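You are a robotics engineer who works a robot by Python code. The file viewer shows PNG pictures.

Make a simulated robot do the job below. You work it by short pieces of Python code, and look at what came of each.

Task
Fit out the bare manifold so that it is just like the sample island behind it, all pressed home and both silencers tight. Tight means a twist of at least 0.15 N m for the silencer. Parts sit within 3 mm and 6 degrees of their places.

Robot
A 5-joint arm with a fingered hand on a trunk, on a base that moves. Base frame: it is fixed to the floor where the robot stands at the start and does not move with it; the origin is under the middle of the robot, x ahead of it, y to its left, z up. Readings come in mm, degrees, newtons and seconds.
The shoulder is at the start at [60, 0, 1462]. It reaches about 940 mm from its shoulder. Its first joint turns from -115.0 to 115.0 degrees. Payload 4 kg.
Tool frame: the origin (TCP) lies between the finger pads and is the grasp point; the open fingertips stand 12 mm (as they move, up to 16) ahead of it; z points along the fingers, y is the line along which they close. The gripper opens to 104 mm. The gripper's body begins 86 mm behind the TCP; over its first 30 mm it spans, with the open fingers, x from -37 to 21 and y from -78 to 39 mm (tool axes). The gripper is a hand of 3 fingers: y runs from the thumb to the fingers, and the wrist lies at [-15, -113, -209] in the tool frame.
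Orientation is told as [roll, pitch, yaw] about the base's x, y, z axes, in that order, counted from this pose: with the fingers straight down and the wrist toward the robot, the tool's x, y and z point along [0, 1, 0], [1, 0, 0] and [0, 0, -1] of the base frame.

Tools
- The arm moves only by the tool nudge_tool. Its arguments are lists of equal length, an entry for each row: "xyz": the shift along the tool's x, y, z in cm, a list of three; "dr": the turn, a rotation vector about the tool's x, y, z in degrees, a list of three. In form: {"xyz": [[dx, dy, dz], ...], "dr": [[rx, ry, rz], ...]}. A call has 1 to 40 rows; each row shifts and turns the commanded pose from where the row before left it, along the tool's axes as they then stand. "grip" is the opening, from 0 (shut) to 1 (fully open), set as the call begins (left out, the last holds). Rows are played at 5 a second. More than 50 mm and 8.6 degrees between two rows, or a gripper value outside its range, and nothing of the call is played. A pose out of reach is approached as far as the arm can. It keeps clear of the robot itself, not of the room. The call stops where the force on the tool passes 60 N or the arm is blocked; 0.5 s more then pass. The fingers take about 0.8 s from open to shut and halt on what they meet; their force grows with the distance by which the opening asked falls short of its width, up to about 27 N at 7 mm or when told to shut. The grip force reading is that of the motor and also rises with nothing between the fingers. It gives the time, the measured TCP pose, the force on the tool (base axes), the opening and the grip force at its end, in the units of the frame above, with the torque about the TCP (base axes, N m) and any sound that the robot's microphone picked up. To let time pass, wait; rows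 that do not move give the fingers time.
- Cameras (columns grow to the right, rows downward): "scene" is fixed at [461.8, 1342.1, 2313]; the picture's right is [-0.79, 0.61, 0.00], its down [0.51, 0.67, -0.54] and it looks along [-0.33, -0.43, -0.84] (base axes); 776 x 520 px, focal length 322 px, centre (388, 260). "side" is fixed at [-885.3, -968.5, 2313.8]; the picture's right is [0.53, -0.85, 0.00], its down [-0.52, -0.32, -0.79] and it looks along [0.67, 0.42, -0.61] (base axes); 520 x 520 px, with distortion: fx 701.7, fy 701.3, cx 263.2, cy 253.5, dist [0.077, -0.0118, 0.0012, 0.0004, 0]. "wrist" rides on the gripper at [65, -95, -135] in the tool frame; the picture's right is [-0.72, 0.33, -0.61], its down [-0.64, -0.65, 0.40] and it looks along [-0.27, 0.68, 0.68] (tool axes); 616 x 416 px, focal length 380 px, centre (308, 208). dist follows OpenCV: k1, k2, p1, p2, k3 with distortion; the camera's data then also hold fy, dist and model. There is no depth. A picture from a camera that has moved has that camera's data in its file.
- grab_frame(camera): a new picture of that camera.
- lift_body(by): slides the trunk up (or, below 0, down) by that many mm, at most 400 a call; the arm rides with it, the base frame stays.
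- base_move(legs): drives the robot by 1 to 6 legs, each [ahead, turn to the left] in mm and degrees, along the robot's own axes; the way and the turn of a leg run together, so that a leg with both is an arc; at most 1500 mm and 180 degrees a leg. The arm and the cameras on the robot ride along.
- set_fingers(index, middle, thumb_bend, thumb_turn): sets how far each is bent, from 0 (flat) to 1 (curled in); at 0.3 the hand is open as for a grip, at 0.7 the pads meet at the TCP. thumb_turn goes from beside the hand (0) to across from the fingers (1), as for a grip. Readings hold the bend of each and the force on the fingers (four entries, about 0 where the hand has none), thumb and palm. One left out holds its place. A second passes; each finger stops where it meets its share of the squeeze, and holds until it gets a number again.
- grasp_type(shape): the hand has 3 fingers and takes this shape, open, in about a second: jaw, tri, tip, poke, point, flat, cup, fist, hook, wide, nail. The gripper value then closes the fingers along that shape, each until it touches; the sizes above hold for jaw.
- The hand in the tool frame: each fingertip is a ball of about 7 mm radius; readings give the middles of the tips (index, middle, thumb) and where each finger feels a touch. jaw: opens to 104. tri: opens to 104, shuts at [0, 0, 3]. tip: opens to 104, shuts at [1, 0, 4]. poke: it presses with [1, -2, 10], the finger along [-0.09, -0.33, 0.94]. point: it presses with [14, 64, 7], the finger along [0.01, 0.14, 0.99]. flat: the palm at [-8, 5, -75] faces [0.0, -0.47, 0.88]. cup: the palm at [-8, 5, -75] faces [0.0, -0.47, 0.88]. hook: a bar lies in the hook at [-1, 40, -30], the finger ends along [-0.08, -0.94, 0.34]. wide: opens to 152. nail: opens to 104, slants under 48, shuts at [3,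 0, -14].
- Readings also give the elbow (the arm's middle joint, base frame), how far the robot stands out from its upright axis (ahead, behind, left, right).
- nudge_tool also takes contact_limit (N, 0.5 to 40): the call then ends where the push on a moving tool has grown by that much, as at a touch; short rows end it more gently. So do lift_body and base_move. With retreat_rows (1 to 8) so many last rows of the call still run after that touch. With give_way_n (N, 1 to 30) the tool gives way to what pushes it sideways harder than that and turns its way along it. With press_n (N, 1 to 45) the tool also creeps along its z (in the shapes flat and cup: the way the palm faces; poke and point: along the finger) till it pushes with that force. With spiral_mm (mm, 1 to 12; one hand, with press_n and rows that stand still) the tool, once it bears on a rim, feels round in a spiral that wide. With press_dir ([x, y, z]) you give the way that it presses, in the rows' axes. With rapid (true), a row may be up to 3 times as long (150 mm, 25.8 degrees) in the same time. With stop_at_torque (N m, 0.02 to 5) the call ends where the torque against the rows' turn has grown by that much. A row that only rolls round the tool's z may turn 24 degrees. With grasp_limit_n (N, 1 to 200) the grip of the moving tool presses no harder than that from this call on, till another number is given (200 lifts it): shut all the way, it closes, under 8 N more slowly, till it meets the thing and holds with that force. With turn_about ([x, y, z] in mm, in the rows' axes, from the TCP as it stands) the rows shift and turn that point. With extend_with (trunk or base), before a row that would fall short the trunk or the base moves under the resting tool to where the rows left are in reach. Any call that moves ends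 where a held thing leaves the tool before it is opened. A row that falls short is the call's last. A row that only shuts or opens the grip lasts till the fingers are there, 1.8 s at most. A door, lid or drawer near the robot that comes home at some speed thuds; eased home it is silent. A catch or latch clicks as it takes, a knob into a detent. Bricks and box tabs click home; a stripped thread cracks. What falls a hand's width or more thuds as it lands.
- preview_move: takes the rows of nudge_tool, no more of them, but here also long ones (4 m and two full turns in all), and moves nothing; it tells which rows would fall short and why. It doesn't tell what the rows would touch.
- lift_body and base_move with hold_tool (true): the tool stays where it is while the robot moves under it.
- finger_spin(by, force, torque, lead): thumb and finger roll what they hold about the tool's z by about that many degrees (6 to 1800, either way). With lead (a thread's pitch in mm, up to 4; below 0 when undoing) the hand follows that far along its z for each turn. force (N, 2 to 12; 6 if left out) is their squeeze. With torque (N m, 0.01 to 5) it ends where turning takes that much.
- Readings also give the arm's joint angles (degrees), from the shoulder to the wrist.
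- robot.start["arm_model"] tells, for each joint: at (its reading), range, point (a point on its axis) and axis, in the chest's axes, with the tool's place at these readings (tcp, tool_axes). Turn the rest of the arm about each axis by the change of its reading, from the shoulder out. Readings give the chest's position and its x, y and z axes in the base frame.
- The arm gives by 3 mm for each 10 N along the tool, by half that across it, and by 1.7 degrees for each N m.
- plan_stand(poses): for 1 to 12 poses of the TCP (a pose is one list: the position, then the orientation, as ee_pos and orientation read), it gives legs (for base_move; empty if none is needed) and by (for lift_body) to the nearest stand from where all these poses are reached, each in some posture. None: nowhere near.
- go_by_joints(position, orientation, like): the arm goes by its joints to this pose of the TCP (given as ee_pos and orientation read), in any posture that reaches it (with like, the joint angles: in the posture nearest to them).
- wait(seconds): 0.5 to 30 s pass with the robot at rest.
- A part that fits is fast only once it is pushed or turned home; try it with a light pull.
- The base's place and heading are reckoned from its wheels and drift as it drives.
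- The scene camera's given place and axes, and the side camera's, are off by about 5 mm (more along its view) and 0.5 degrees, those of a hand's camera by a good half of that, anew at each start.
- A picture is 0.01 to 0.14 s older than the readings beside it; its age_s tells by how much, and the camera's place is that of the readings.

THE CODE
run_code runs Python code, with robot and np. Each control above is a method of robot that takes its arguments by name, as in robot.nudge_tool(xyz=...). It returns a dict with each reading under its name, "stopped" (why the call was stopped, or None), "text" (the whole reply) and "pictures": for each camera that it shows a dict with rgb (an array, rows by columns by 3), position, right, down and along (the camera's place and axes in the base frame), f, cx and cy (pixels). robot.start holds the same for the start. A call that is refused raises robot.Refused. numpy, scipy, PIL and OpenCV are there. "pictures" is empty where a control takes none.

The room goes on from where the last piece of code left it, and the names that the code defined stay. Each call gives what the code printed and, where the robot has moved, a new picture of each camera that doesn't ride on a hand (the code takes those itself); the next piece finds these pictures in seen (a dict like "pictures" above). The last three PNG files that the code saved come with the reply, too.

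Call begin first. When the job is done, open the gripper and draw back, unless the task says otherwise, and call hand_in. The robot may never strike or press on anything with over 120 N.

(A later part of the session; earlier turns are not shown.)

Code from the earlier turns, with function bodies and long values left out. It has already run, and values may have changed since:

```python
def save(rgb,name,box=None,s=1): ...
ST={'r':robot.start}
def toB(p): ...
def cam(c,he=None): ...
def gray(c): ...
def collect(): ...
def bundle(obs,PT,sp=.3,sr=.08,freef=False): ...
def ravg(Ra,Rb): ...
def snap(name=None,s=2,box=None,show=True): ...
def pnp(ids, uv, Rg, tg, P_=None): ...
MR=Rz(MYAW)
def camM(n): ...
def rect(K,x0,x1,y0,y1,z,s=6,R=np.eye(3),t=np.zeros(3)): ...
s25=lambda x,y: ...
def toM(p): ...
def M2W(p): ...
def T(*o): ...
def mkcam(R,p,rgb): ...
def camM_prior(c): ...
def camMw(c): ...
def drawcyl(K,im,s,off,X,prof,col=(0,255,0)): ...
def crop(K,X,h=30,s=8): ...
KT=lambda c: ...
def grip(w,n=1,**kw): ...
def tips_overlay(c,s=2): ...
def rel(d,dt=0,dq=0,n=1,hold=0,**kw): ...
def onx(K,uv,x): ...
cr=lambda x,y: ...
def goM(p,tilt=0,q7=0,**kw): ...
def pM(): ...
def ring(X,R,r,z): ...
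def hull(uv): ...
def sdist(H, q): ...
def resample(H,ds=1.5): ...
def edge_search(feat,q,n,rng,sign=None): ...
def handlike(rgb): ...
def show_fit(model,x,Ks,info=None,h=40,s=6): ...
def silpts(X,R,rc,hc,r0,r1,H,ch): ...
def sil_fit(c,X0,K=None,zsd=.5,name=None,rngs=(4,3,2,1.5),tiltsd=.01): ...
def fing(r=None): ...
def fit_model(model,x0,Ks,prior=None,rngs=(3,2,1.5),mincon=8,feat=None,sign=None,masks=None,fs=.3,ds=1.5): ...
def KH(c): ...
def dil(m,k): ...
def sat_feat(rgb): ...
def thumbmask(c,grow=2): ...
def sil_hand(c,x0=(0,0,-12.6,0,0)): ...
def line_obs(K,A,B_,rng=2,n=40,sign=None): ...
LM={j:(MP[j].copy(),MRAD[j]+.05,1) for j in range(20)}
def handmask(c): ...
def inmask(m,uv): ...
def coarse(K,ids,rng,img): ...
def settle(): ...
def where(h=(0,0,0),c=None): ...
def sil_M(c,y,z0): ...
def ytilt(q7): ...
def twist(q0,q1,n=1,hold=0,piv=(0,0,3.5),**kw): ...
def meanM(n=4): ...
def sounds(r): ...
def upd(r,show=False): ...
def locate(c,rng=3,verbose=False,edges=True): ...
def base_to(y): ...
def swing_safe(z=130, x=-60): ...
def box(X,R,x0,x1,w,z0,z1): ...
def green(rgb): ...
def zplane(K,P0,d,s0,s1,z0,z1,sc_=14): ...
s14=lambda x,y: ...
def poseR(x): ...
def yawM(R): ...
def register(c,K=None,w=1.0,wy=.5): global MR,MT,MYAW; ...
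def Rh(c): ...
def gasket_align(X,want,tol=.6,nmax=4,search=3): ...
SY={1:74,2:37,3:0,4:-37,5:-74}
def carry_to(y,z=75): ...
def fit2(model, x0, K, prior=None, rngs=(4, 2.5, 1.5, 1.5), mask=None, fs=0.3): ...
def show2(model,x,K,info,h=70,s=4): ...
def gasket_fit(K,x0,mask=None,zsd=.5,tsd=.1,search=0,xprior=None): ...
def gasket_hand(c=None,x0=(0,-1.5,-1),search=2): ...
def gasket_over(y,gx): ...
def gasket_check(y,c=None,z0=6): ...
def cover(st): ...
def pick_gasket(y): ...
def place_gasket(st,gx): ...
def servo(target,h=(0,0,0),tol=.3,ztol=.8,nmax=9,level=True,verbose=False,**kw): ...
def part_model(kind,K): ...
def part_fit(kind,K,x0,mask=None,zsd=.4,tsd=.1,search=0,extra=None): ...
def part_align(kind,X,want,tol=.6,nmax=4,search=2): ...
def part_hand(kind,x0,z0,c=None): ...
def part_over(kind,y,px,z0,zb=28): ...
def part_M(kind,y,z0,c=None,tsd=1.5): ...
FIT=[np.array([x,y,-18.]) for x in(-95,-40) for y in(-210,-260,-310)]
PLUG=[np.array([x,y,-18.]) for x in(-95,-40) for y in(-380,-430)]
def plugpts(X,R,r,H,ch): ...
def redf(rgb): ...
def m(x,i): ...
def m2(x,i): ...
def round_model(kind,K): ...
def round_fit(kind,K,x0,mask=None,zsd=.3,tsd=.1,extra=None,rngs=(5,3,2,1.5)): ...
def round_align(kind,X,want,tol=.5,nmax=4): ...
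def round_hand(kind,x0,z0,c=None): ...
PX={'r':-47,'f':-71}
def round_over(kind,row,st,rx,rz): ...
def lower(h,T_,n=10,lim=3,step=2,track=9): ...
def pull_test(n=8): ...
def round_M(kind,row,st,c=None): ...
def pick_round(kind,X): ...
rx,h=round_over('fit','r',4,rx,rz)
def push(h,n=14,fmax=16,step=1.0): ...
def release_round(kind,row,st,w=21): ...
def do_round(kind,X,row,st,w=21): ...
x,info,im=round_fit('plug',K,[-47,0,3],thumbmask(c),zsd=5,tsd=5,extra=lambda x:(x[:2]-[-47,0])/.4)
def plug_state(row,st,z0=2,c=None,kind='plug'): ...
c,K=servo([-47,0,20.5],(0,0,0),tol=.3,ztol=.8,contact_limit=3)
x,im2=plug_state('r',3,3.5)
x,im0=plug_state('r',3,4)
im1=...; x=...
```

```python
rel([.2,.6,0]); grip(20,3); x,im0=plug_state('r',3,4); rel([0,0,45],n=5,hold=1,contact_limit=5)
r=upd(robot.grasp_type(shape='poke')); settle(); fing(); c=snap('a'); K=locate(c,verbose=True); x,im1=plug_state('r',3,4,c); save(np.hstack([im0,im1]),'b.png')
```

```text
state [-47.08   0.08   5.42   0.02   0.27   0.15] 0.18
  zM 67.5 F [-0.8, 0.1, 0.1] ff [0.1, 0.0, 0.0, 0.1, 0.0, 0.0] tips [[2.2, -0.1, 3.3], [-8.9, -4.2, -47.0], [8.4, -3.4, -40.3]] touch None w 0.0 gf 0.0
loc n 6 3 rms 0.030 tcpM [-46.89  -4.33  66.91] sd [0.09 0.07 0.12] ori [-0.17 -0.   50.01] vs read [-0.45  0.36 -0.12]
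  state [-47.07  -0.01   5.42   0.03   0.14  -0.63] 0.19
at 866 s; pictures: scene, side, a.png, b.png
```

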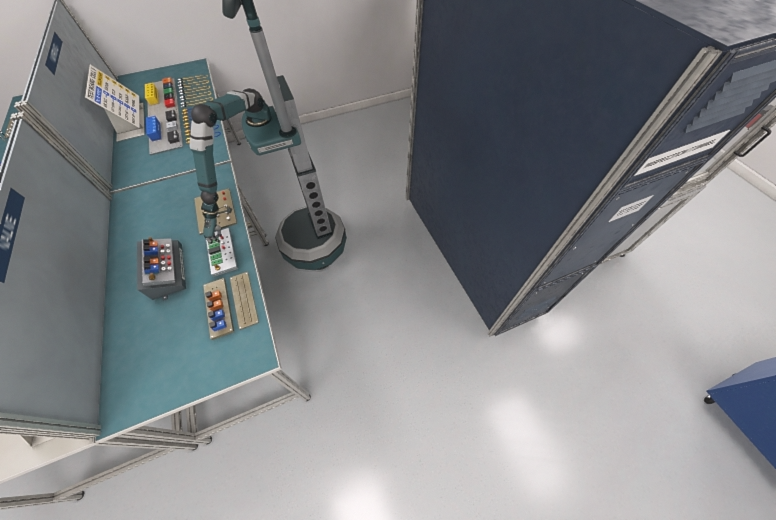

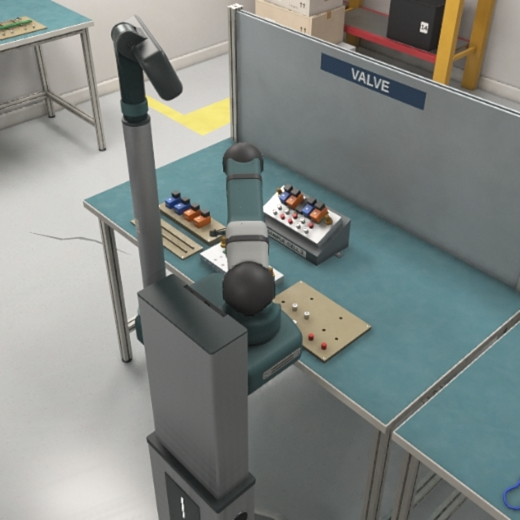

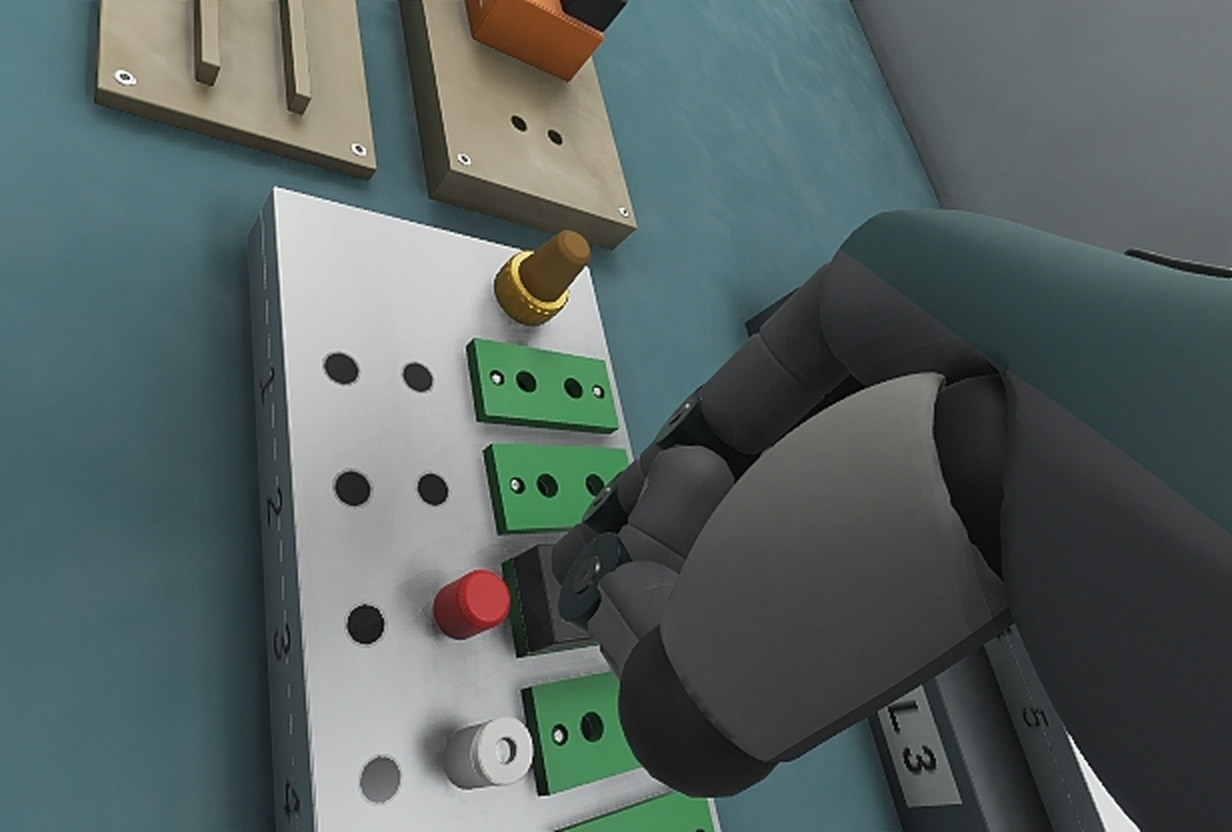

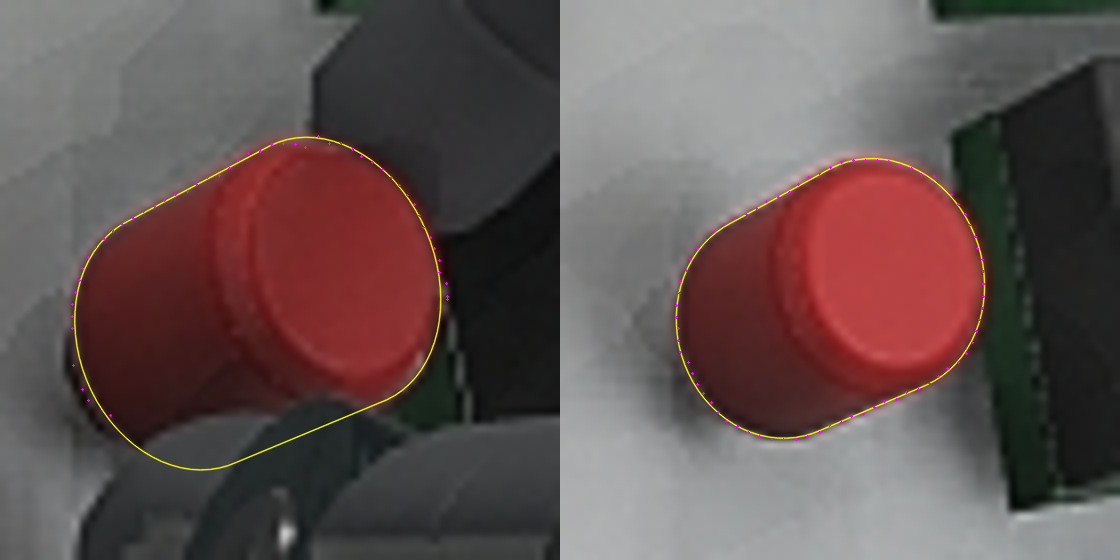

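```python
def tipH():
    t=ST['r']['fingertips'][0]; return np.array([t[1],t[0],-t[2]-8])
def poke_press(T_,ztop,fmax=25,n=30,after=10,step=1.2,quiet=False):
    T_=np.array(T_,float); h=tipH()
    K=locate(snap()); d=np.r_[T_,ztop+8]-(K['pt']+K['Rh']@h)
    if np.hypot(*d[:2])>3: rel([d[0],d[1],max(d[2],0)]); d[:2]=0; d[2]=min(d[2],0)
    rel(d,n=max(1,int(abs(d[2])/8)),hold=1,contact_limit=3)
    servo(np.r_[T_,ztop+2.5],h,tol=.5,ztol=1,contact_limit=3); heard=False; tr=[]
    for i in range(n):
        r=rel([0,0,-step]); r2=settle(); heard|=('heard' in r or 'heard' in r2); f=ST['r']['mean force'][2]
        K=locate(snap()); p=K['pt']+K['Rh']@tipH(); tr.append((round(float(f),1),round(float(p[2]),1)))
        if not quiet: print('  tip',p,'F',MR.T@np.array(ST['r']['mean force']),ST['r']['fingertips'][0],ST['r']['touch'][0] if 'touch' in ST['r'] else None)
        if f>fmax or (heard and f>after) or np.hypot(*(p[:2]-T_))>4.5: break
    if quiet: print('  press',T_,tr,'snap' if heard else '')
    rel([0,0,6],n=3); rel([0,0,28],n=2,hold=1)
    return heard
heard=poke_press([-47,0],21.3)
c=snap('a'); x,im=plug_state('r',3,0,c); save(im,'b.png')
```

```text
servo end 1 err [-0.35  0.14  0.52] ori [-0.16  0.05 50.02] n 6 3
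  tip [-46.85  -0.81  22.03] F [ 0.    0.2  -0.05] [2.1, -1.0, 3.3] None
  tip [-47.12  -0.92  21.55] F [-0.23 -0.46  0.04] [2.1, -1.0, 3.3] None
  tip [-45.87   0.14  21.75] F [0.19 0.12 3.34] [1.7, 0.8, 3.1] [5.2, 4.5, 11.0]
  tip [-46.11   1.49  21.18] F [-0.26  0.93  3.7 ] [2.5, 1.0, 3.3] [5.3, 4.2, 11.5]
  tip [-48.64  -0.34  21.53] F [0.79 0.64 5.11] [2.9, -1.8, 2.3] [4.4, 0.1, 10.1]
  tip [-53.51  -4.84  21.97] F [0.34 0.64 2.74] [4.2, -7.7, -1.3] [6.8, -6.9, 8.4]
  state [-47.34  -0.06   3.62   0.06   0.62  -4.13] 0.18
at 878 s; pictures: scene, side, a.png, b.png
```

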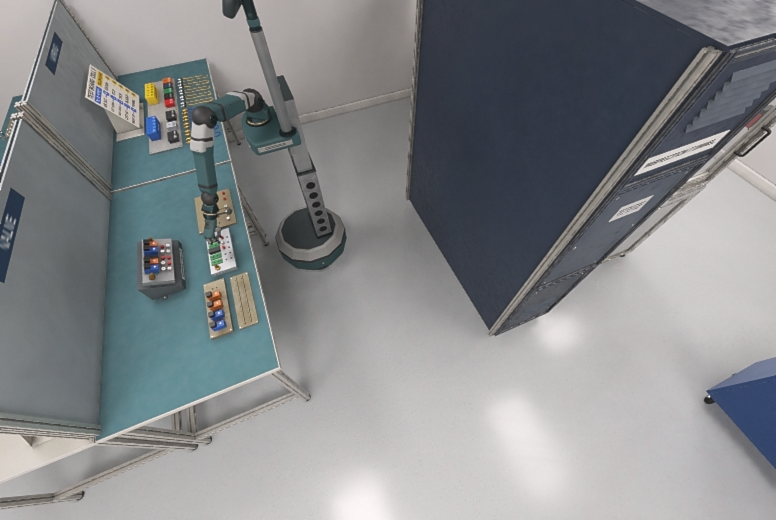

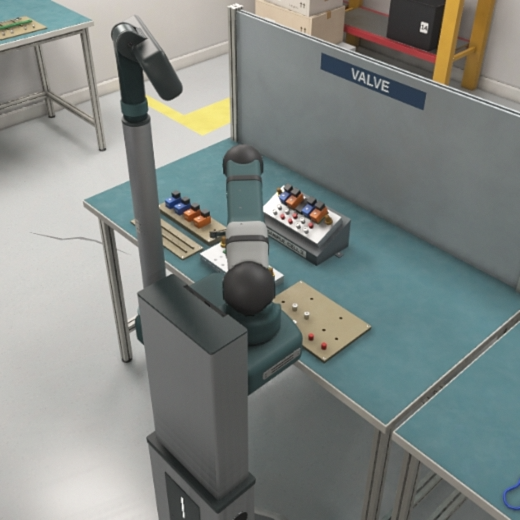

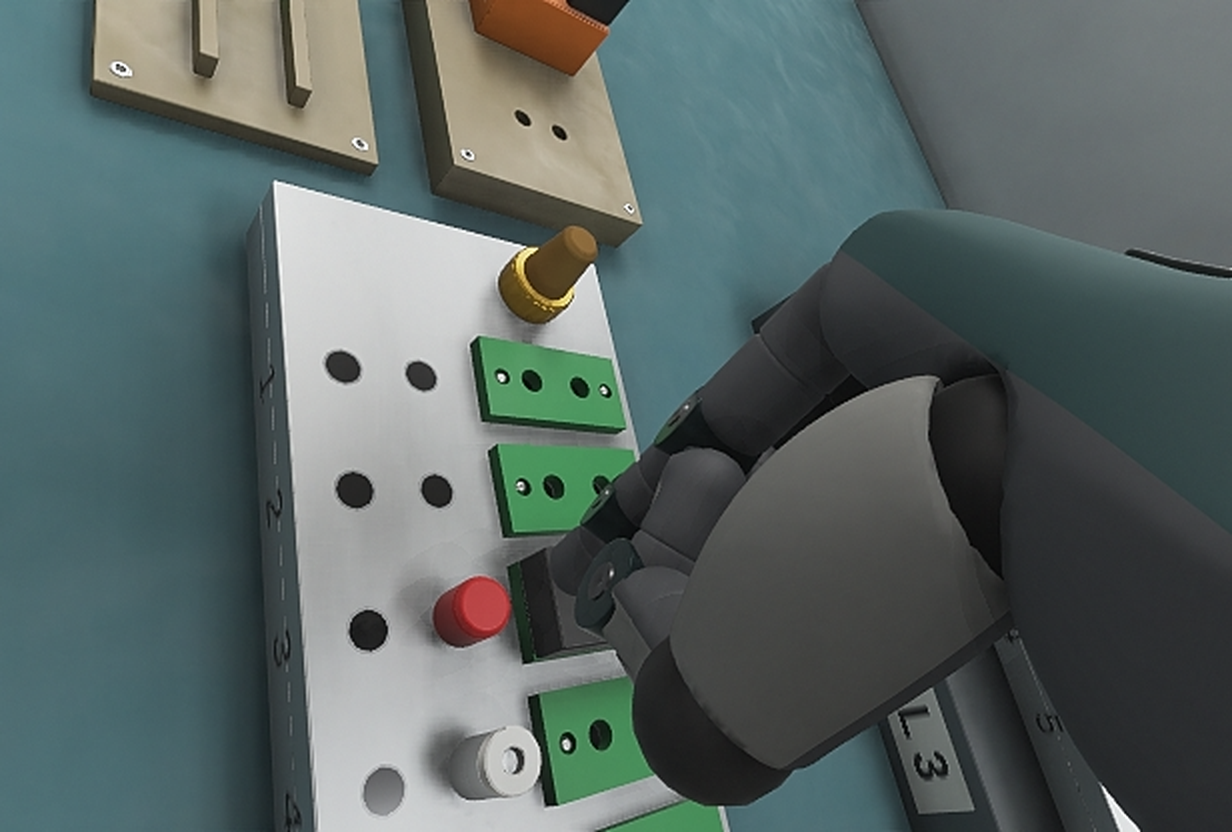

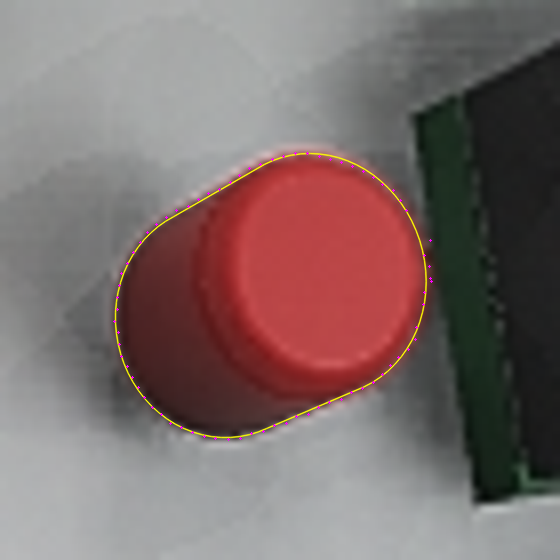

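```python
rel([0,0,15]); upd(robot.grasp_type(shape='jaw')); grip(0,5,grasp_limit_n=200); settle(); fing()
def sockH():
    t=np.array(ST['r']['fingertips']); P_=t[:,[1,0]]; A=2*(P_[1:]-P_[0]); b=(P_[1:]**2).sum(1)-(P_[0]**2).sum()
    cc=np.linalg.solve(A,b); return np.r_[cc,-t[:,2].mean()-7.5],np.linalg.norm(P_[0]-cc)
print(sockH()); snap('a')
```

```text
zM 76.5 F [-0.5, -0.7, 0.8] ff [0.0, 0.1, 0.0, 0.0, 0.1, 0.0] tips [[6.1, 43.1, 4.1], [-10.9, 3.1, 3.6], [1.3, -4.4, 3.2]] touch None w 14.0 gf 0.0
(array([ 18.99,   7.27, -11.13]), np.float64(24.13959397975572))
at 886 s; pictures: scene, side, a.png
```

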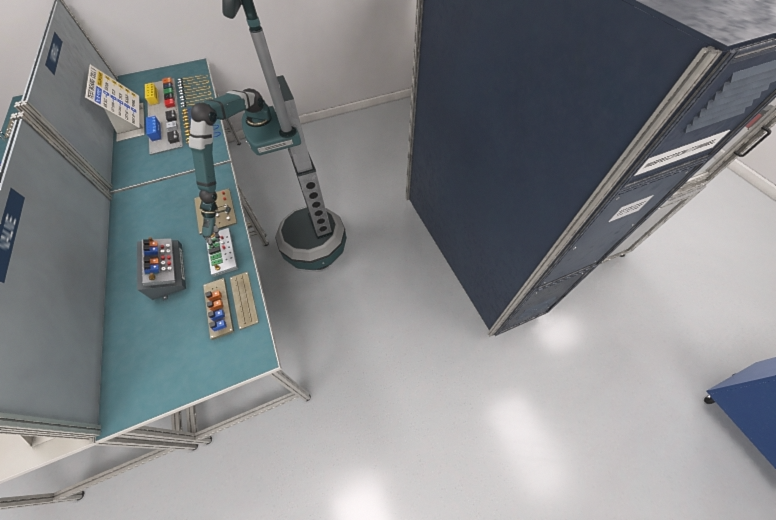

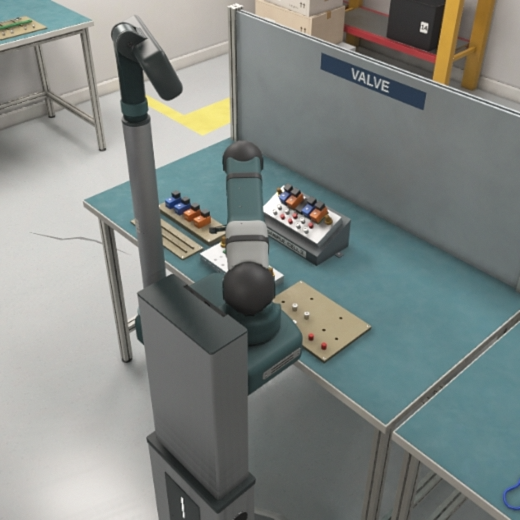

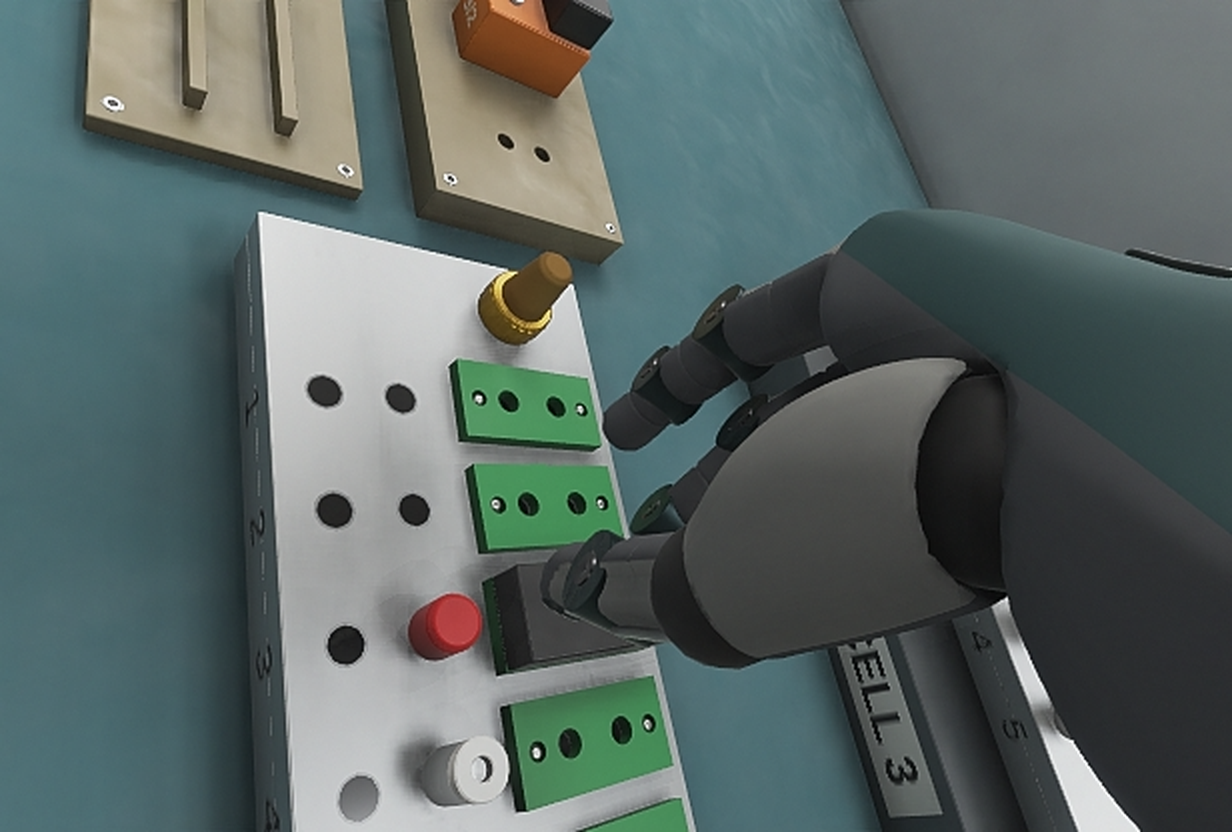

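```python
print(pM())
```

```text
[-45.02  -2.07  76.48]
at 886 s; pictures: none, as the robot has not moved
```

```python
grip(90,4); fing(); grip(0,6); fing(); print(sockH()); c=snap('a'); K=locate(c,verbose=True)
x,im=plug_state('r',3,2,c); save(im,'b.png')
```

```text
zM 76.5 F [-0.6, -0.7, -1.0] ff [0.0, 0.1, 0.1, 0.0, 0.1, 0.0] tips [[6.2, 52.9, 4.0], [-11.3, 51.4, 3.9], [0.1, -52.6, 3.1]] touch None w 90.2 gf 0.0
  zM 76.5 F [0.5, 0.1, 0.2] ff [0.1, 0.0, 0.1, 0.1, 0.0, 0.0] tips [[6.2, 2.5, 4.2], [-11.9, 0.4, 1.7], [-0.6, -2.5, 1.5]] touch None w 0.0 gf 27.2
(array([ 8.85, -3.71, -9.97]), np.float64(11.769938687811674))
loc n 6 3 rms 0.028 tcpM [-45.03  -1.18  76.29] sd [0.1  0.08 0.12] ori [-0.16  0.03 50.01] vs read [-0.72 -0.33 -0.21]
  state [-47.3   -0.02   3.4    0.03   0.81  -3.53] 0.16
at 893 s; pictures: scene, side, a.png, b.png
```

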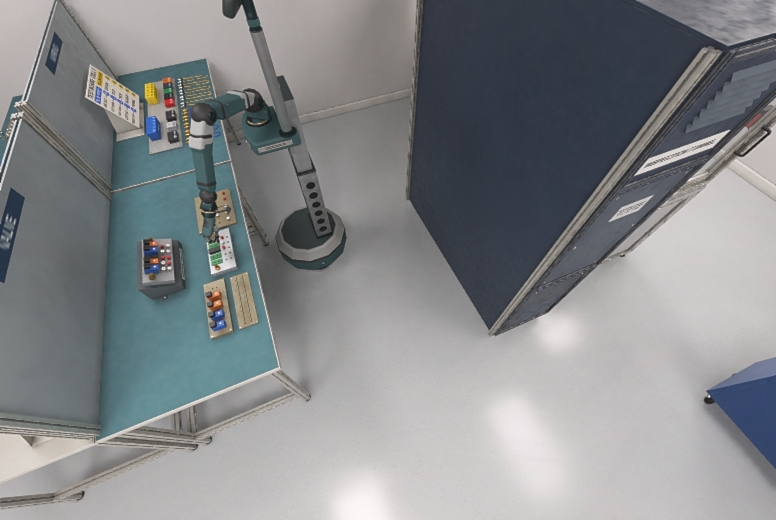

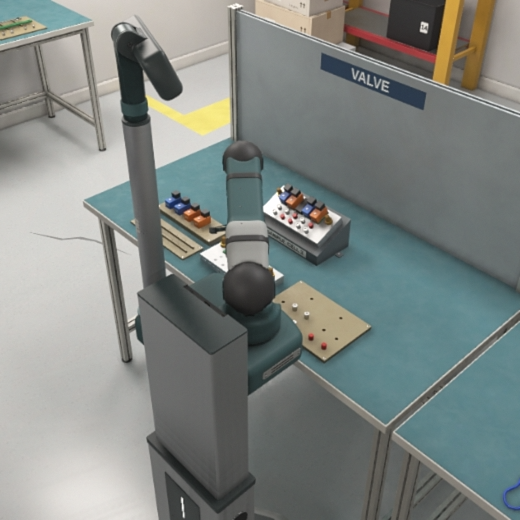

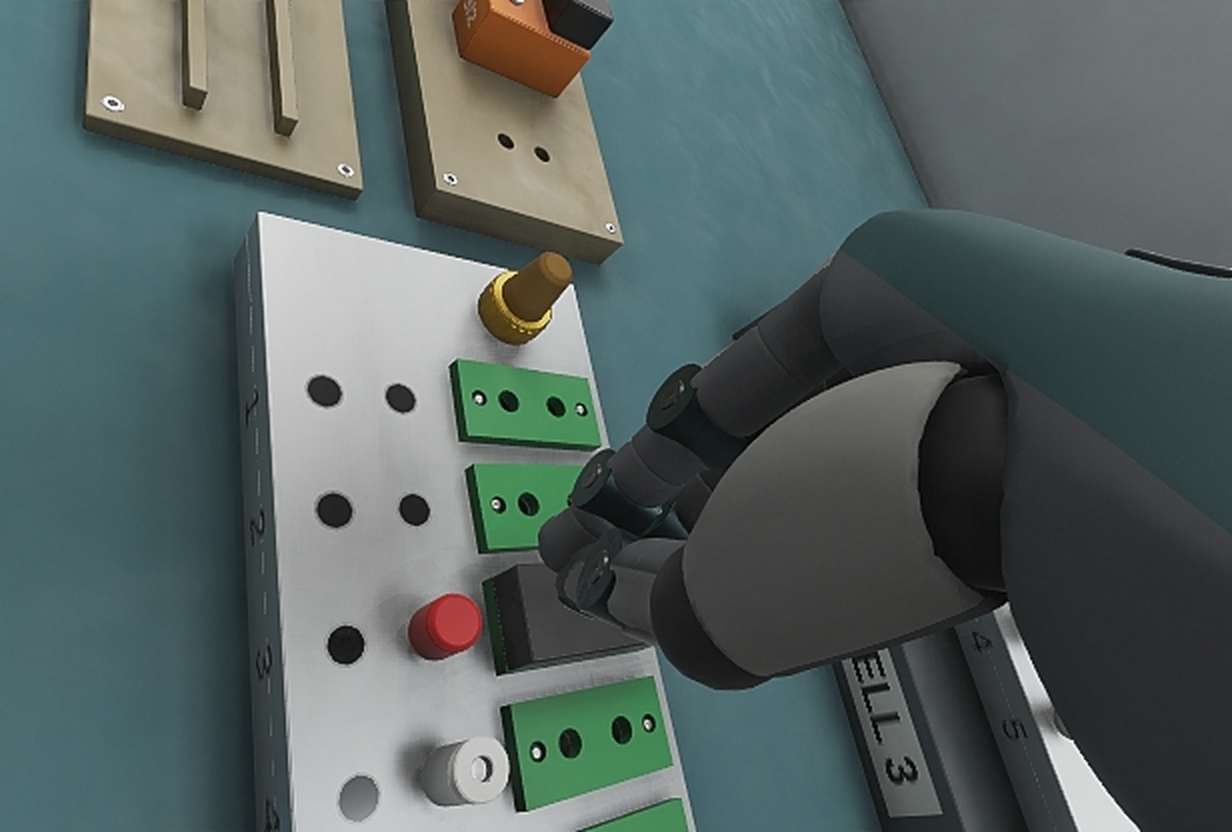

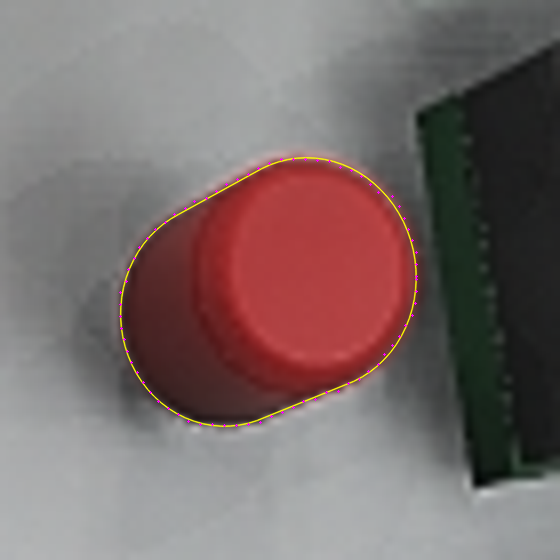

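```python
LM.pop(7,None)
h=poke_press([-47.2,0.3],19.3,fmax=22,n=22,after=12); print(h); fing()
c=snap('a'); x,im=plug_state('r',3,1,c); save(im,'b.png')
```

```text
servo end 1 err [ 0.14  0.2  -0.42] ori [-0.06  0.07 49.59] n 6 3
  tip [-47.23   0.44  21.19] F [0.23 0.03 1.15] [6.2, 2.5, 4.2] None
  tip [-46.38   0.47  20.9 ] F [ 0.17 -0.13  2.47] [6.2, 2.5, 4.2] None
  tip [-46.     0.78  20.78] F [ 0.6  -0.25  4.41] [6.2, 2.5, 4.2] None
  tip [-46.16   1.21  20.38] F [1.67 0.02 7.8 ] [6.2, 2.5, 4.2] None
  tip [-46.18   1.24  20.37] F [1.65 0.04 7.56] [6.2, 2.5, 4.2] None
  tip [-45.82   1.4   19.8 ] F [2.02 0.46 8.93] [6.2, 2.5, 4.2] None
  tip [-45.53   2.24  19.37] F [ 2.29  0.25 10.1 ] [6.2, 2.5, 4.2] None
  >> {'heard': 'snap'}
  tip [-45.41   1.62  16.42] F [1.69 0.45 7.76] [6.2, 2.5, 4.2] None
  tip [-45.8    1.39  16.09] F [1.88 1.24 8.88] [6.2, 2.5, 4.2] None
  tip [-45.64   1.71  15.58] F [ 0.79  1.48 11.16] [6.2, 2.5, 4.2] None
  tip [-45.57   1.7   15.46] F [ 0.88  1.58 12.88] [6.2, 2.5, 4.2] None
True
  zM 56.3 F [-0.9, 0.3, 0.1] ff [0.0, 0.0, 0.1, 0.1, 0.1, 0.0] tips [[6.2, 2.5, 4.2], [-12.4, 0.7, 2.7], [-0.8, -0.5, 1.3]] touch None w 0.0 gf 26.9
  state [-47.13  -0.01  -0.01  -0.01   0.12  -1.44] 0.11
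at 909 s; pictures: scene, side, a.png, b.png
```

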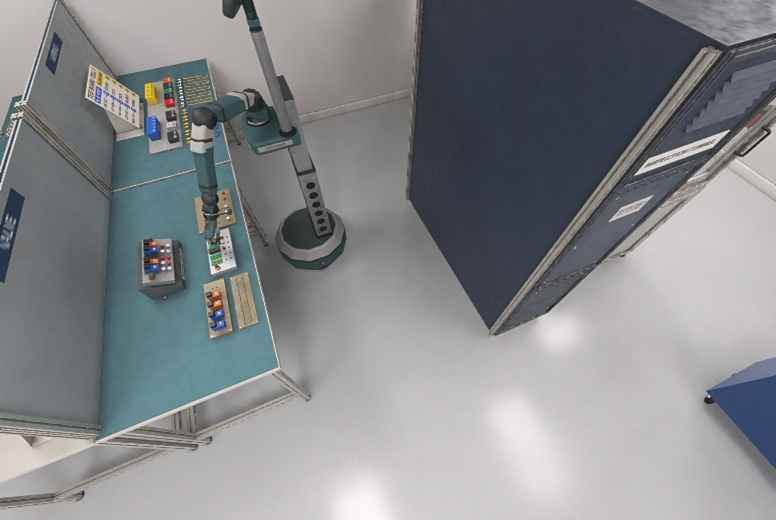

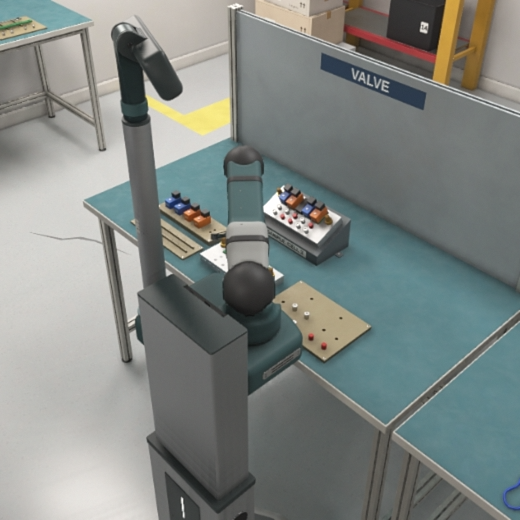

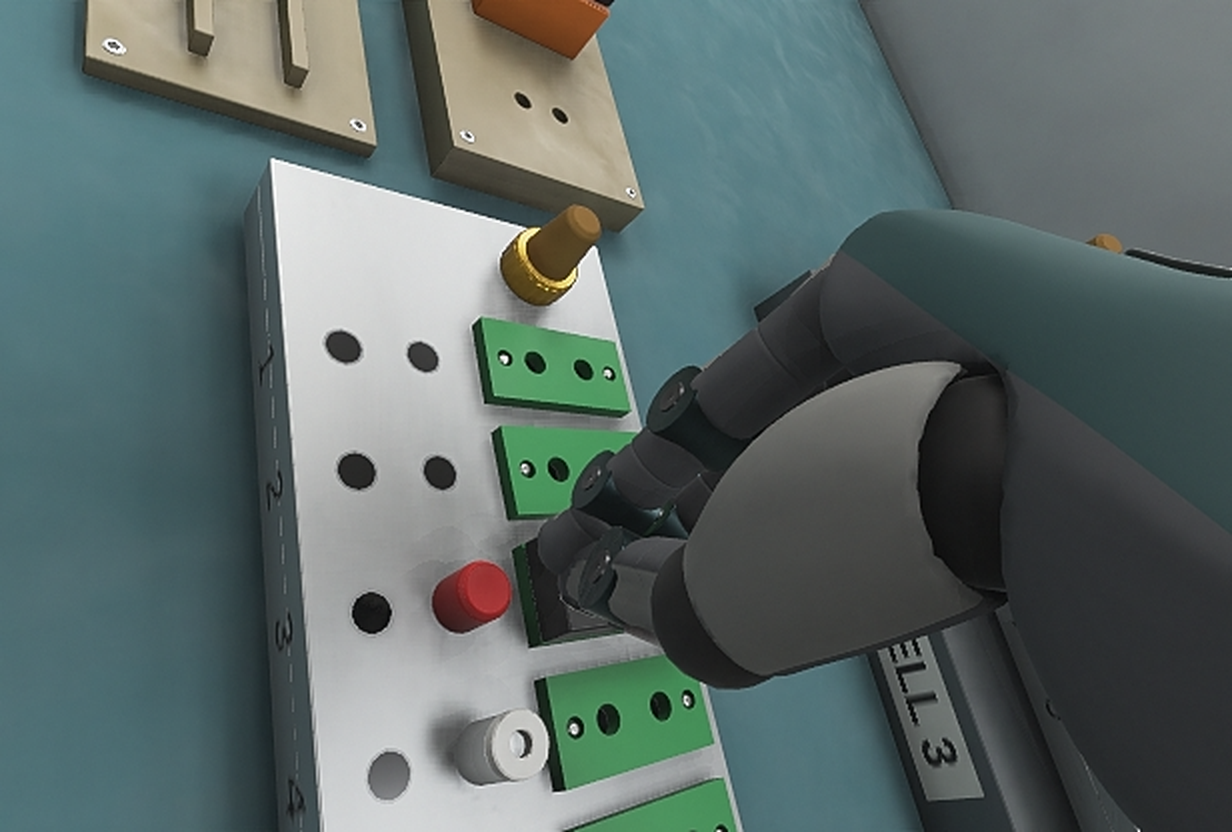

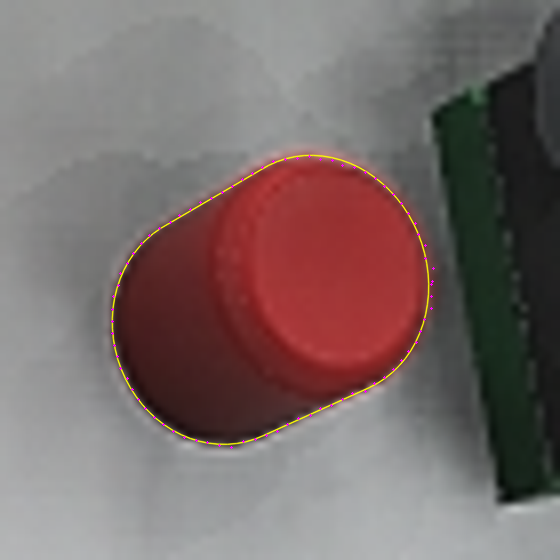

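```python
rel([0,0,20],n=2); grip(90,4); upd(robot.grasp_type(shape='tip')); fing(); grip(32,3); fing()
print(FIT,PLUG)
ok=do_round('fit',FIT[0],'r',2); print(ok)
```

```text
zM 74.0 F [-0.5, -0.5, 0.7] ff [0.1, 0.1, 0.0, 0.0, 0.0, 0.0] tips [[1.1, 56.5, 3.1], [-8.6, -4.4, -44.5], [1.3, -59.4, 1.8]] touch None w 95.3 gf 0.1
  zM 74.0 F [0.0, 0.3, -1.4] ff [0.1, 0.0, 0.1, 0.1, 0.0, 0.1] tips [[0.4, 23.4, 4.0], [-9.3, -4.2, -46.8], [-0.6, -23.9, 2.8]] touch None w 31.9 gf 0.0
[array([ -95., -210.,  -18.]), array([ -95., -260.,  -18.]), array([ -95., -310.,  -18.]), array([ -40., -210.,  -18.]), array([ -40., -260.,  -18.]), array([ -40., -310.,  -18.])] [array([ -95., -380.,  -18.]), array([ -95., -430.,  -18.]), array([ -40., -380.,  -18.]), array([ -40., -430.,  -18.])]
  align [  0.51   1.75 -17.79] 160 0.12 at [ -94.69 -209.64  -18.13]
  align [-0.21  0.01  0.51] 168 0.17 at [ -94.45 -210.06  -18.13]
  align [-0.24  0.01 -8.18] 166 0.17 at [ -94.46 -210.06  -18.12]
  align [ 0.48 -0.36  0.47] 175 0.19 at [ -95.21 -209.65  -18.03]
  align [ 0.09 -0.17  0.32] 172 0.17 at [ -95.45 -209.52  -18.02]
  zM -3.2 F [0.2, 0.8, -0.2] ff [10.2, 0.0, 0.0, 0.1, 9.3, 0.0] tips [[0.6, 9.6, 3.6], [-8.5, -3.0, -57.3], [-0.3, -14.4, 3.2]] touch [[0.8, 6.3, 3.5], None, [0.2, -9.2, 1.9]] w 8.9 gf 9.1
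  in hand [ -0.59  -0.34 -14.99  -0.01  -1.17   0.46] 98 0.12 [0.23 0.16 0.2  1.   0.46 0.65]
  zM 69.0 F [0.6, -0.7, 0.0] ff [9.9, 0.1, 0.0, 0.0, 9.8, 0.0] tips [[0.6, 9.6, 3.6], [-9.3, -1.4, -57.8], [-0.3, -14.4, 3.2]] touch [[1.6, 5.3, 3.7], None, [-0.5, -9.2, 2.9]] w 8.8 gf 10.1
  in hand [ -0.82  -0.52 -14.98  -0.01  -1.99   1.09] 92 0.18 [0.25 0.17 0.2  1.   0.45 0.68]
loc n 5 3 rms 0.041 tcpM [-45.97  37.55  42.01] sd [0.06 0.04 0.1 ] ori [-0.29 -0.09 52.32] vs read [0.07 0.24 0.05]
reg [611.25   2.1  889.83] -16.36
  in hand [ -0.92  -0.31 -14.98  -0.    -1.55   1.07] 94 0.11 [0.24 0.15 0.2  1.   0.43 0.65]
  servo end 3 err [-0.23  0.26  0.63] ori [-0.16 -0.13 52.36] n 4 2
  in hand [ -0.91  -0.3  -14.97   0.    -1.54   1.05] 95 0.11 [0.24 0.15 0.2  1.   0.43 0.65]
  servo end 3 err [-0.08  0.03  0.26] ori [-0.16 -0.09 52.39] n 4 2
  at [-46.89  37.34  12.13] F [-0.6  -0.07  0.1 ] M [0.01, -0.03, 0.0] ff [9.1, 0.1, 0.0, 0.0, 9.1, 0.1] w 8.6 n 4 
  at [-47.21  37.01   9.86] F [-0.46  1.22  0.3 ] M [0.02, 0.05, 0.02] ff [9.0, 0.0, 0.1, 0.1, 9.1, 0.0] w 8.6 n 4 
  at [-47.08  37.42   7.76] F [ 0.08 -0.29  0.2 ] M [-0.01, 0.04, -0.01] ff [9.0, 0.1, 0.1, 0.0, 9.1, 0.0] w 8.6 n 4 
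  at [-47.25  37.1    5.28] F [-0.96  0.45  0.6 ] M [0.0, -0.01, 0.03] ff [8.9, 0.0, 0.0, 0.1, 9.0, 0.0] w 8.6 n 4 
  at [-47.15  37.31   4.05] F [-0.05 -1.26 -0.4 ] M [0.02, -0.02, -0.02] ff [8.9, 0.0, 0.0, 0.0, 9.0, 0.0] w 8.6 n 4 
  at [-46.63  37.19   2.9 ] F [ 0.91 -0.25  0.6 ] M [-0.01, -0.02, 0.04] ff [15.8, 0.0, 0.1, 0.1, 16.0, 0.0] w 7.7 n 4 
  at [-46.74  36.88   1.73] F [0.45 0.96 0.9 ] M [-0.02, 0.01, 0.02] ff [16.2, 0.0, 0.0, 0.0, 15.8, 0.0] w 8.2 n 4 
  at [-46.68  37.1    1.53] F [ 0.15 -0.16  0.3 ] M [0.0, -0.01, -0.02] ff [15.2, 0.0, 0.0, 0.0, 14.9, 0.0] w 7.6 n 4 
  at [-47.06  37.13  -0.03] F [-0.4  0.3  0.2] M [0.06, 0.0, 0.01] ff [15.1, 0.1, 0.0, 0.0, 14.7, 0.1] w 7.1 n 4 
  >> {'heard': 'snap'}
  at [-47.07  37.1   -0.18] F [ 0.43 -1.12  2.8 ] M [0.02, -0.03, 0.01] ff [15.6, 0.0, 0.1, 0.1, 16.6, 0.0] w 8.1 n 4 
  at [-46.99  37.13  -0.39] F [ 0.83 -0.69  5.  ] M [0.04, -0.01, 0.0] ff [15.9, 0.1, 0.0, 0.1, 17.0, 0.0] w 8.2 n 4 
  at [-46.75  37.24  -0.45] F [ 0.6 -1.7  7.3] M [-0.01, -0.01, 0.03] ff [15.5, 0.1, 0.0, 0.0, 16.4, 0.0] w 7.2 n 4 
  at [-46.72  37.34  -0.73] F [ 0.06 -2.69  7.8 ] M [0.0, -0.03, 0.08] ff [16.0, 0.0, 0.0, 0.0, 17.5, 0.0] w 8.0 n 4 
  pull: -2.9 N after 5 steps, zM 15.2
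  zM 16.4 F [0.5, 0.7, 0.1] ff [0.0, 0.0, 0.0, 0.1, 0.1, 0.1] tips [[0.1, 17.4, 4.1], [-8.7, -4.1, -48.1], [-0.5, -19.6, 3.1]] touch None w 22.6 gf 0.0
  on manifold [-47.    36.99   0.67  -0.04   0.14  -0.52] 0.14 134
True
at 961 s; pictures: scene, side, a.png, b.png
```

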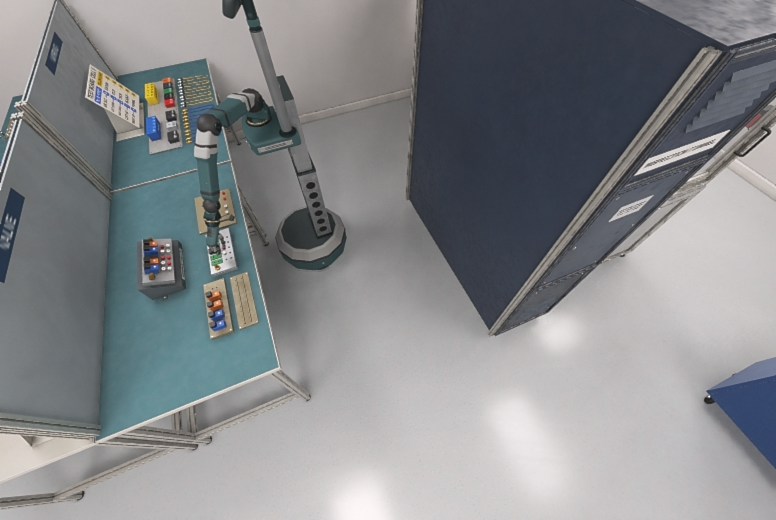

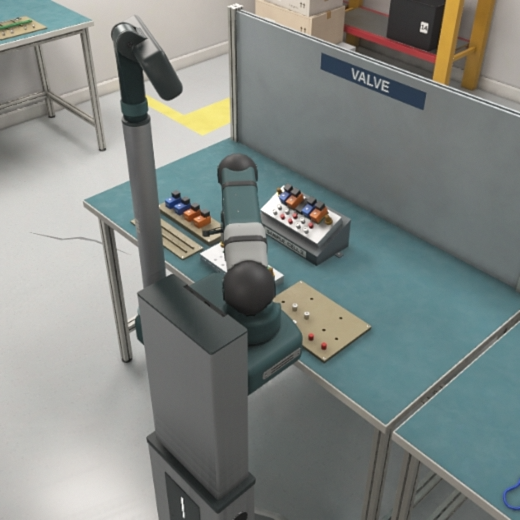

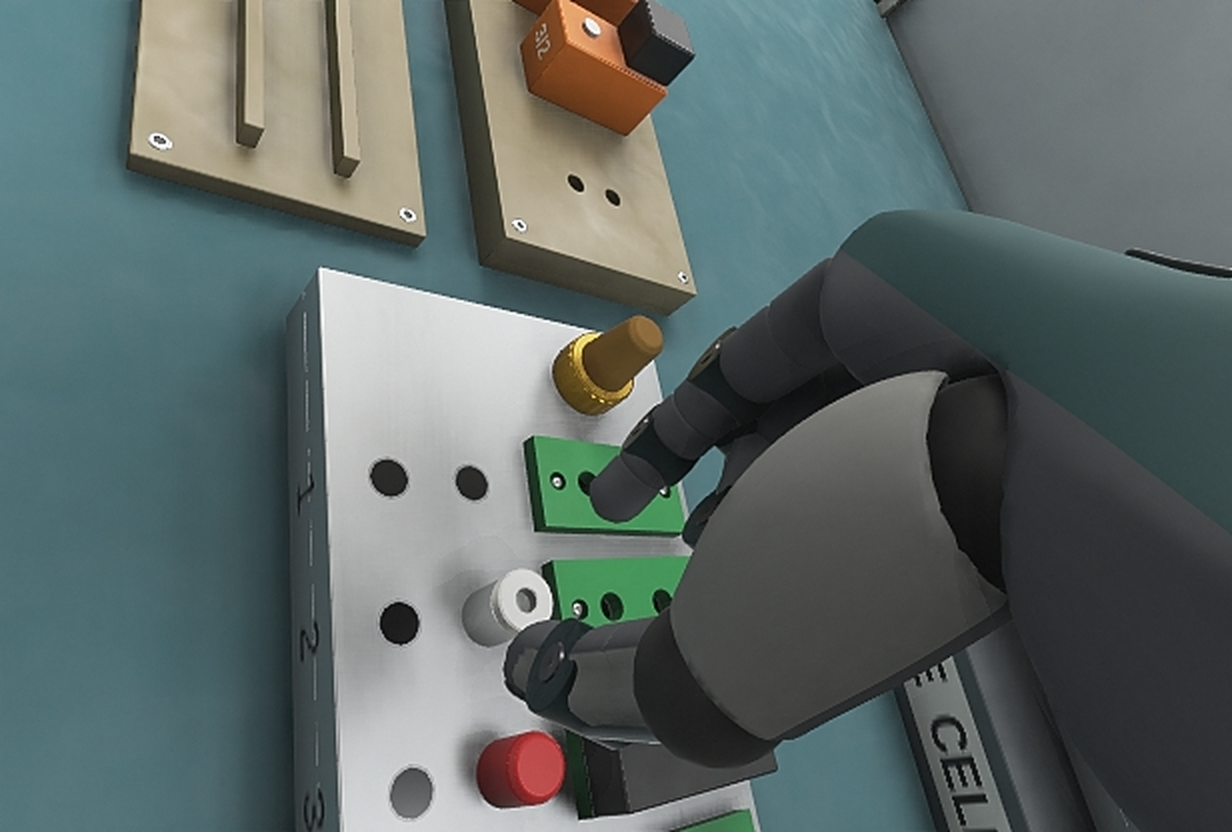

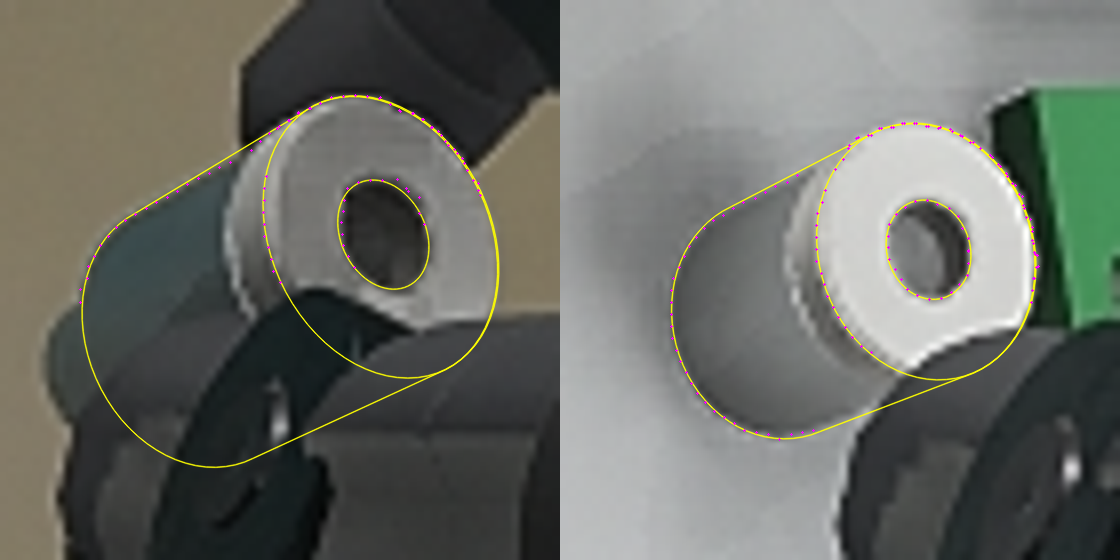

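```python
ok=do_round('fit',FIT[4],'r',1); print(ok)
```

```text
align [ -1.73   2.06 -18.03] 150 0.11 at [ -40.93 -260.41  -18.09]
  align [-0.   -0.09  0.06] 150 0.19 at [ -40.18 -259.7   -18.18]
  align [-0.01 -0.13 -8.64] 148 0.2 at [ -40.18 -259.69  -18.18]
  align [ 0.95  0.25 -1.2 ] 158 0.16 at [ -39.87 -260.17  -17.95]
  align [-0.78 -0.83  0.79] 135 0.17 at [ -40.07 -259.58  -18.07]
  align [-0.04  0.24  0.12] 157 0.18 at [ -40.35 -259.65  -18.15]
  zM -3.0 F [0.2, 0.1, -0.6] ff [8.7, 0.0, 0.0, 0.0, 8.7, 0.0] tips [[0.9, 12.0, 3.5], [-8.7, -2.7, -54.7], [-0.5, -11.8, 3.2]] touch [[0.0, 8.2, 4.3], None, [0.8, -7.2, 3.0]] w 11.6 gf 10.0
  in hand [  0.98  -0.14 -15.17   0.01  -0.39   1.45] 90 0.14 [0.24 0.18 0.2  1.   0.52 0.65]
  zM 69.5 F [0.1, -0.1, -1.3] ff [8.5, 0.0, 0.1, 0.0, 8.6, 0.1] tips [[0.9, 12.0, 3.5], [-8.9, -2.7, -57.7], [-0.5, -11.8, 3.2]] touch [[0.6, 7.9, 4.1], None, [1.0, -7.2, 2.4]] w 11.6 gf 10.0
  in hand [  0.98  -0.23 -15.16  -0.02  -0.63   1.61] 84 0.17 [0.24 0.16 0.2  1.   0.49 0.68]
loc n 3 3 rms 0.019 tcpM [-47.76  74.29  42.99] sd [0.07 0.06 0.13] ori [ 0.   -0.21 53.92] vs read [-0.56 -0.12 -0.45]
reg [610.95   2.12 889.74] -16.39
  in hand [  0.99  -0.27 -15.17  -0.02  -0.66   1.83] 90 0.15 [0.24 0.16 0.2  1.   0.45 0.67]
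  servo end 3 err [ 0.09 -0.37  0.02] ori [ 0.13 -0.18 53.92] n 2 2
  in hand [  1.03  -0.31 -15.18  -0.02  -0.76   1.73] 88 0.15 [0.25 0.17 0.2  1.   0.45 0.67]
  servo end 1 err [-0.11  0.09  0.49] ori [ 0.06 -0.18 53.9 ] n 2 2
  at [-47.05  74.26  12.24] F [ 0.9  -0.57  0.3 ] M [0.03, 0.01, 0.04] ff [8.5, 0.0, 0.0, 0.1, 8.5, 0.1] w 11.6 n 2 
  at [-46.46  73.43   9.75] F [ 0.49  0.46 -0.2 ] M [-0.02, 0.02, 0.0] ff [8.5, 0.0, 0.0, 0.1, 8.5, 0.0] w 11.6 n 2 
  at [-46.53  73.51   7.97] F [-0.43  0.4   0.  ] M [0.01, 0.02, -0.01] ff [8.6, 0.0, 0.0, 0.1, 8.5, 0.1] w 11.6 n 2 
  at [-46.42  73.85   5.18] F [0.71 1.15 0.4 ] M [-0.02, -0.03, -0.01] ff [9.0, 0.0, 0.0, 0.0, 8.5, 0.0] w 11.6 n 2 
  at [-46.62  73.5    4.21] F [0.62 1.43 0.5 ] M [0.0, -0.05, -0.03] ff [9.7, 0.0, 0.0, 0.0, 8.2, 0.1] w 11.6 n 2 
  at [-46.4   73.83   2.67] F [ 1.5   1.28 -0.7 ] M [-0.02, -0.03, -0.01] ff [14.8, 0.0, 0.0, 0.1, 14.1, 0.0] w 11.8 n 2 
  at [-46.32  73.37   1.56] F [0.71 1.15 0.6 ] M [0.0, -0.01, 0.01] ff [15.4, 0.0, 0.1, 0.1, 13.6, 0.1] w 11.8 n 2 
  at [-46.76  73.99   1.21] F [ 1.65  1.11 -0.8 ] M [0.02, -0.02, -0.01] ff [14.8, 0.0, 0.0, 0.0, 13.8, 0.0] w 11.8 n 2 
  at [-46.64  73.68   0.1 ] F [1.39 1.66 0.4 ] M [0.02, -0.06, 0.01] ff [15.5, 0.0, 0.0, 0.0, 13.6, 0.1] w 11.8 n 2 
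  at [-46.43  73.83  -1.01] F [1.95 0.47 0.6 ] M [0.01, -0.04, -0.02] ff [14.8, 0.0, 0.0, 0.0, 14.2, 0.0] w 11.7 n 2 
  >> {'heard': 'snap'}
  at [-46.45  73.7   -0.75] F [0.81 0.45 2.9 ] M [0.01, -0.04, -0.02] ff [14.9, 0.1, 0.0, 0.0, 13.5, 0.1] w 11.5 n 2 
  at [-46.33  73.84  -0.98] F [-0.21 -0.69  4.3 ] M [0.05, -0.02, 0.01] ff [14.2, 0.0, 0.0, 0.0, 14.5, 0.0] w 11.5 n 2 
  at [-46.35  73.76  -1.19] F [-0.33  1.47  6.4 ] M [0.04, -0.01, -0.01] ff [14.9, 0.1, 0.0, 0.0, 14.1, 0.1] w 11.5 n 2 
  at [-46.38  73.75  -1.33] F [0.2  0.37 7.9 ] M [0.05, -0.02, 0.0] ff [15.0, 0.1, 0.0, 0.1, 14.4, 0.1] w 11.6 n 2 
  pull: -2.6 N after 5 steps, zM 14.7
  zM 15.4 F [-0.4, -0.6, -0.1] ff [0.0, 0.1, 0.0, 0.0, 0.1, 0.1] tips [[0.1, 17.9, 4.1], [-9.4, -3.6, -50.2], [-0.4, -18.0, 3.5]] touch None w 21.2 gf 0.2
  on manifold [-47.    73.98   0.69  -0.01   0.04  -0.4 ] 0.16 137
True
at 1007 s; pictures: scene, side, a.png, b.png
```

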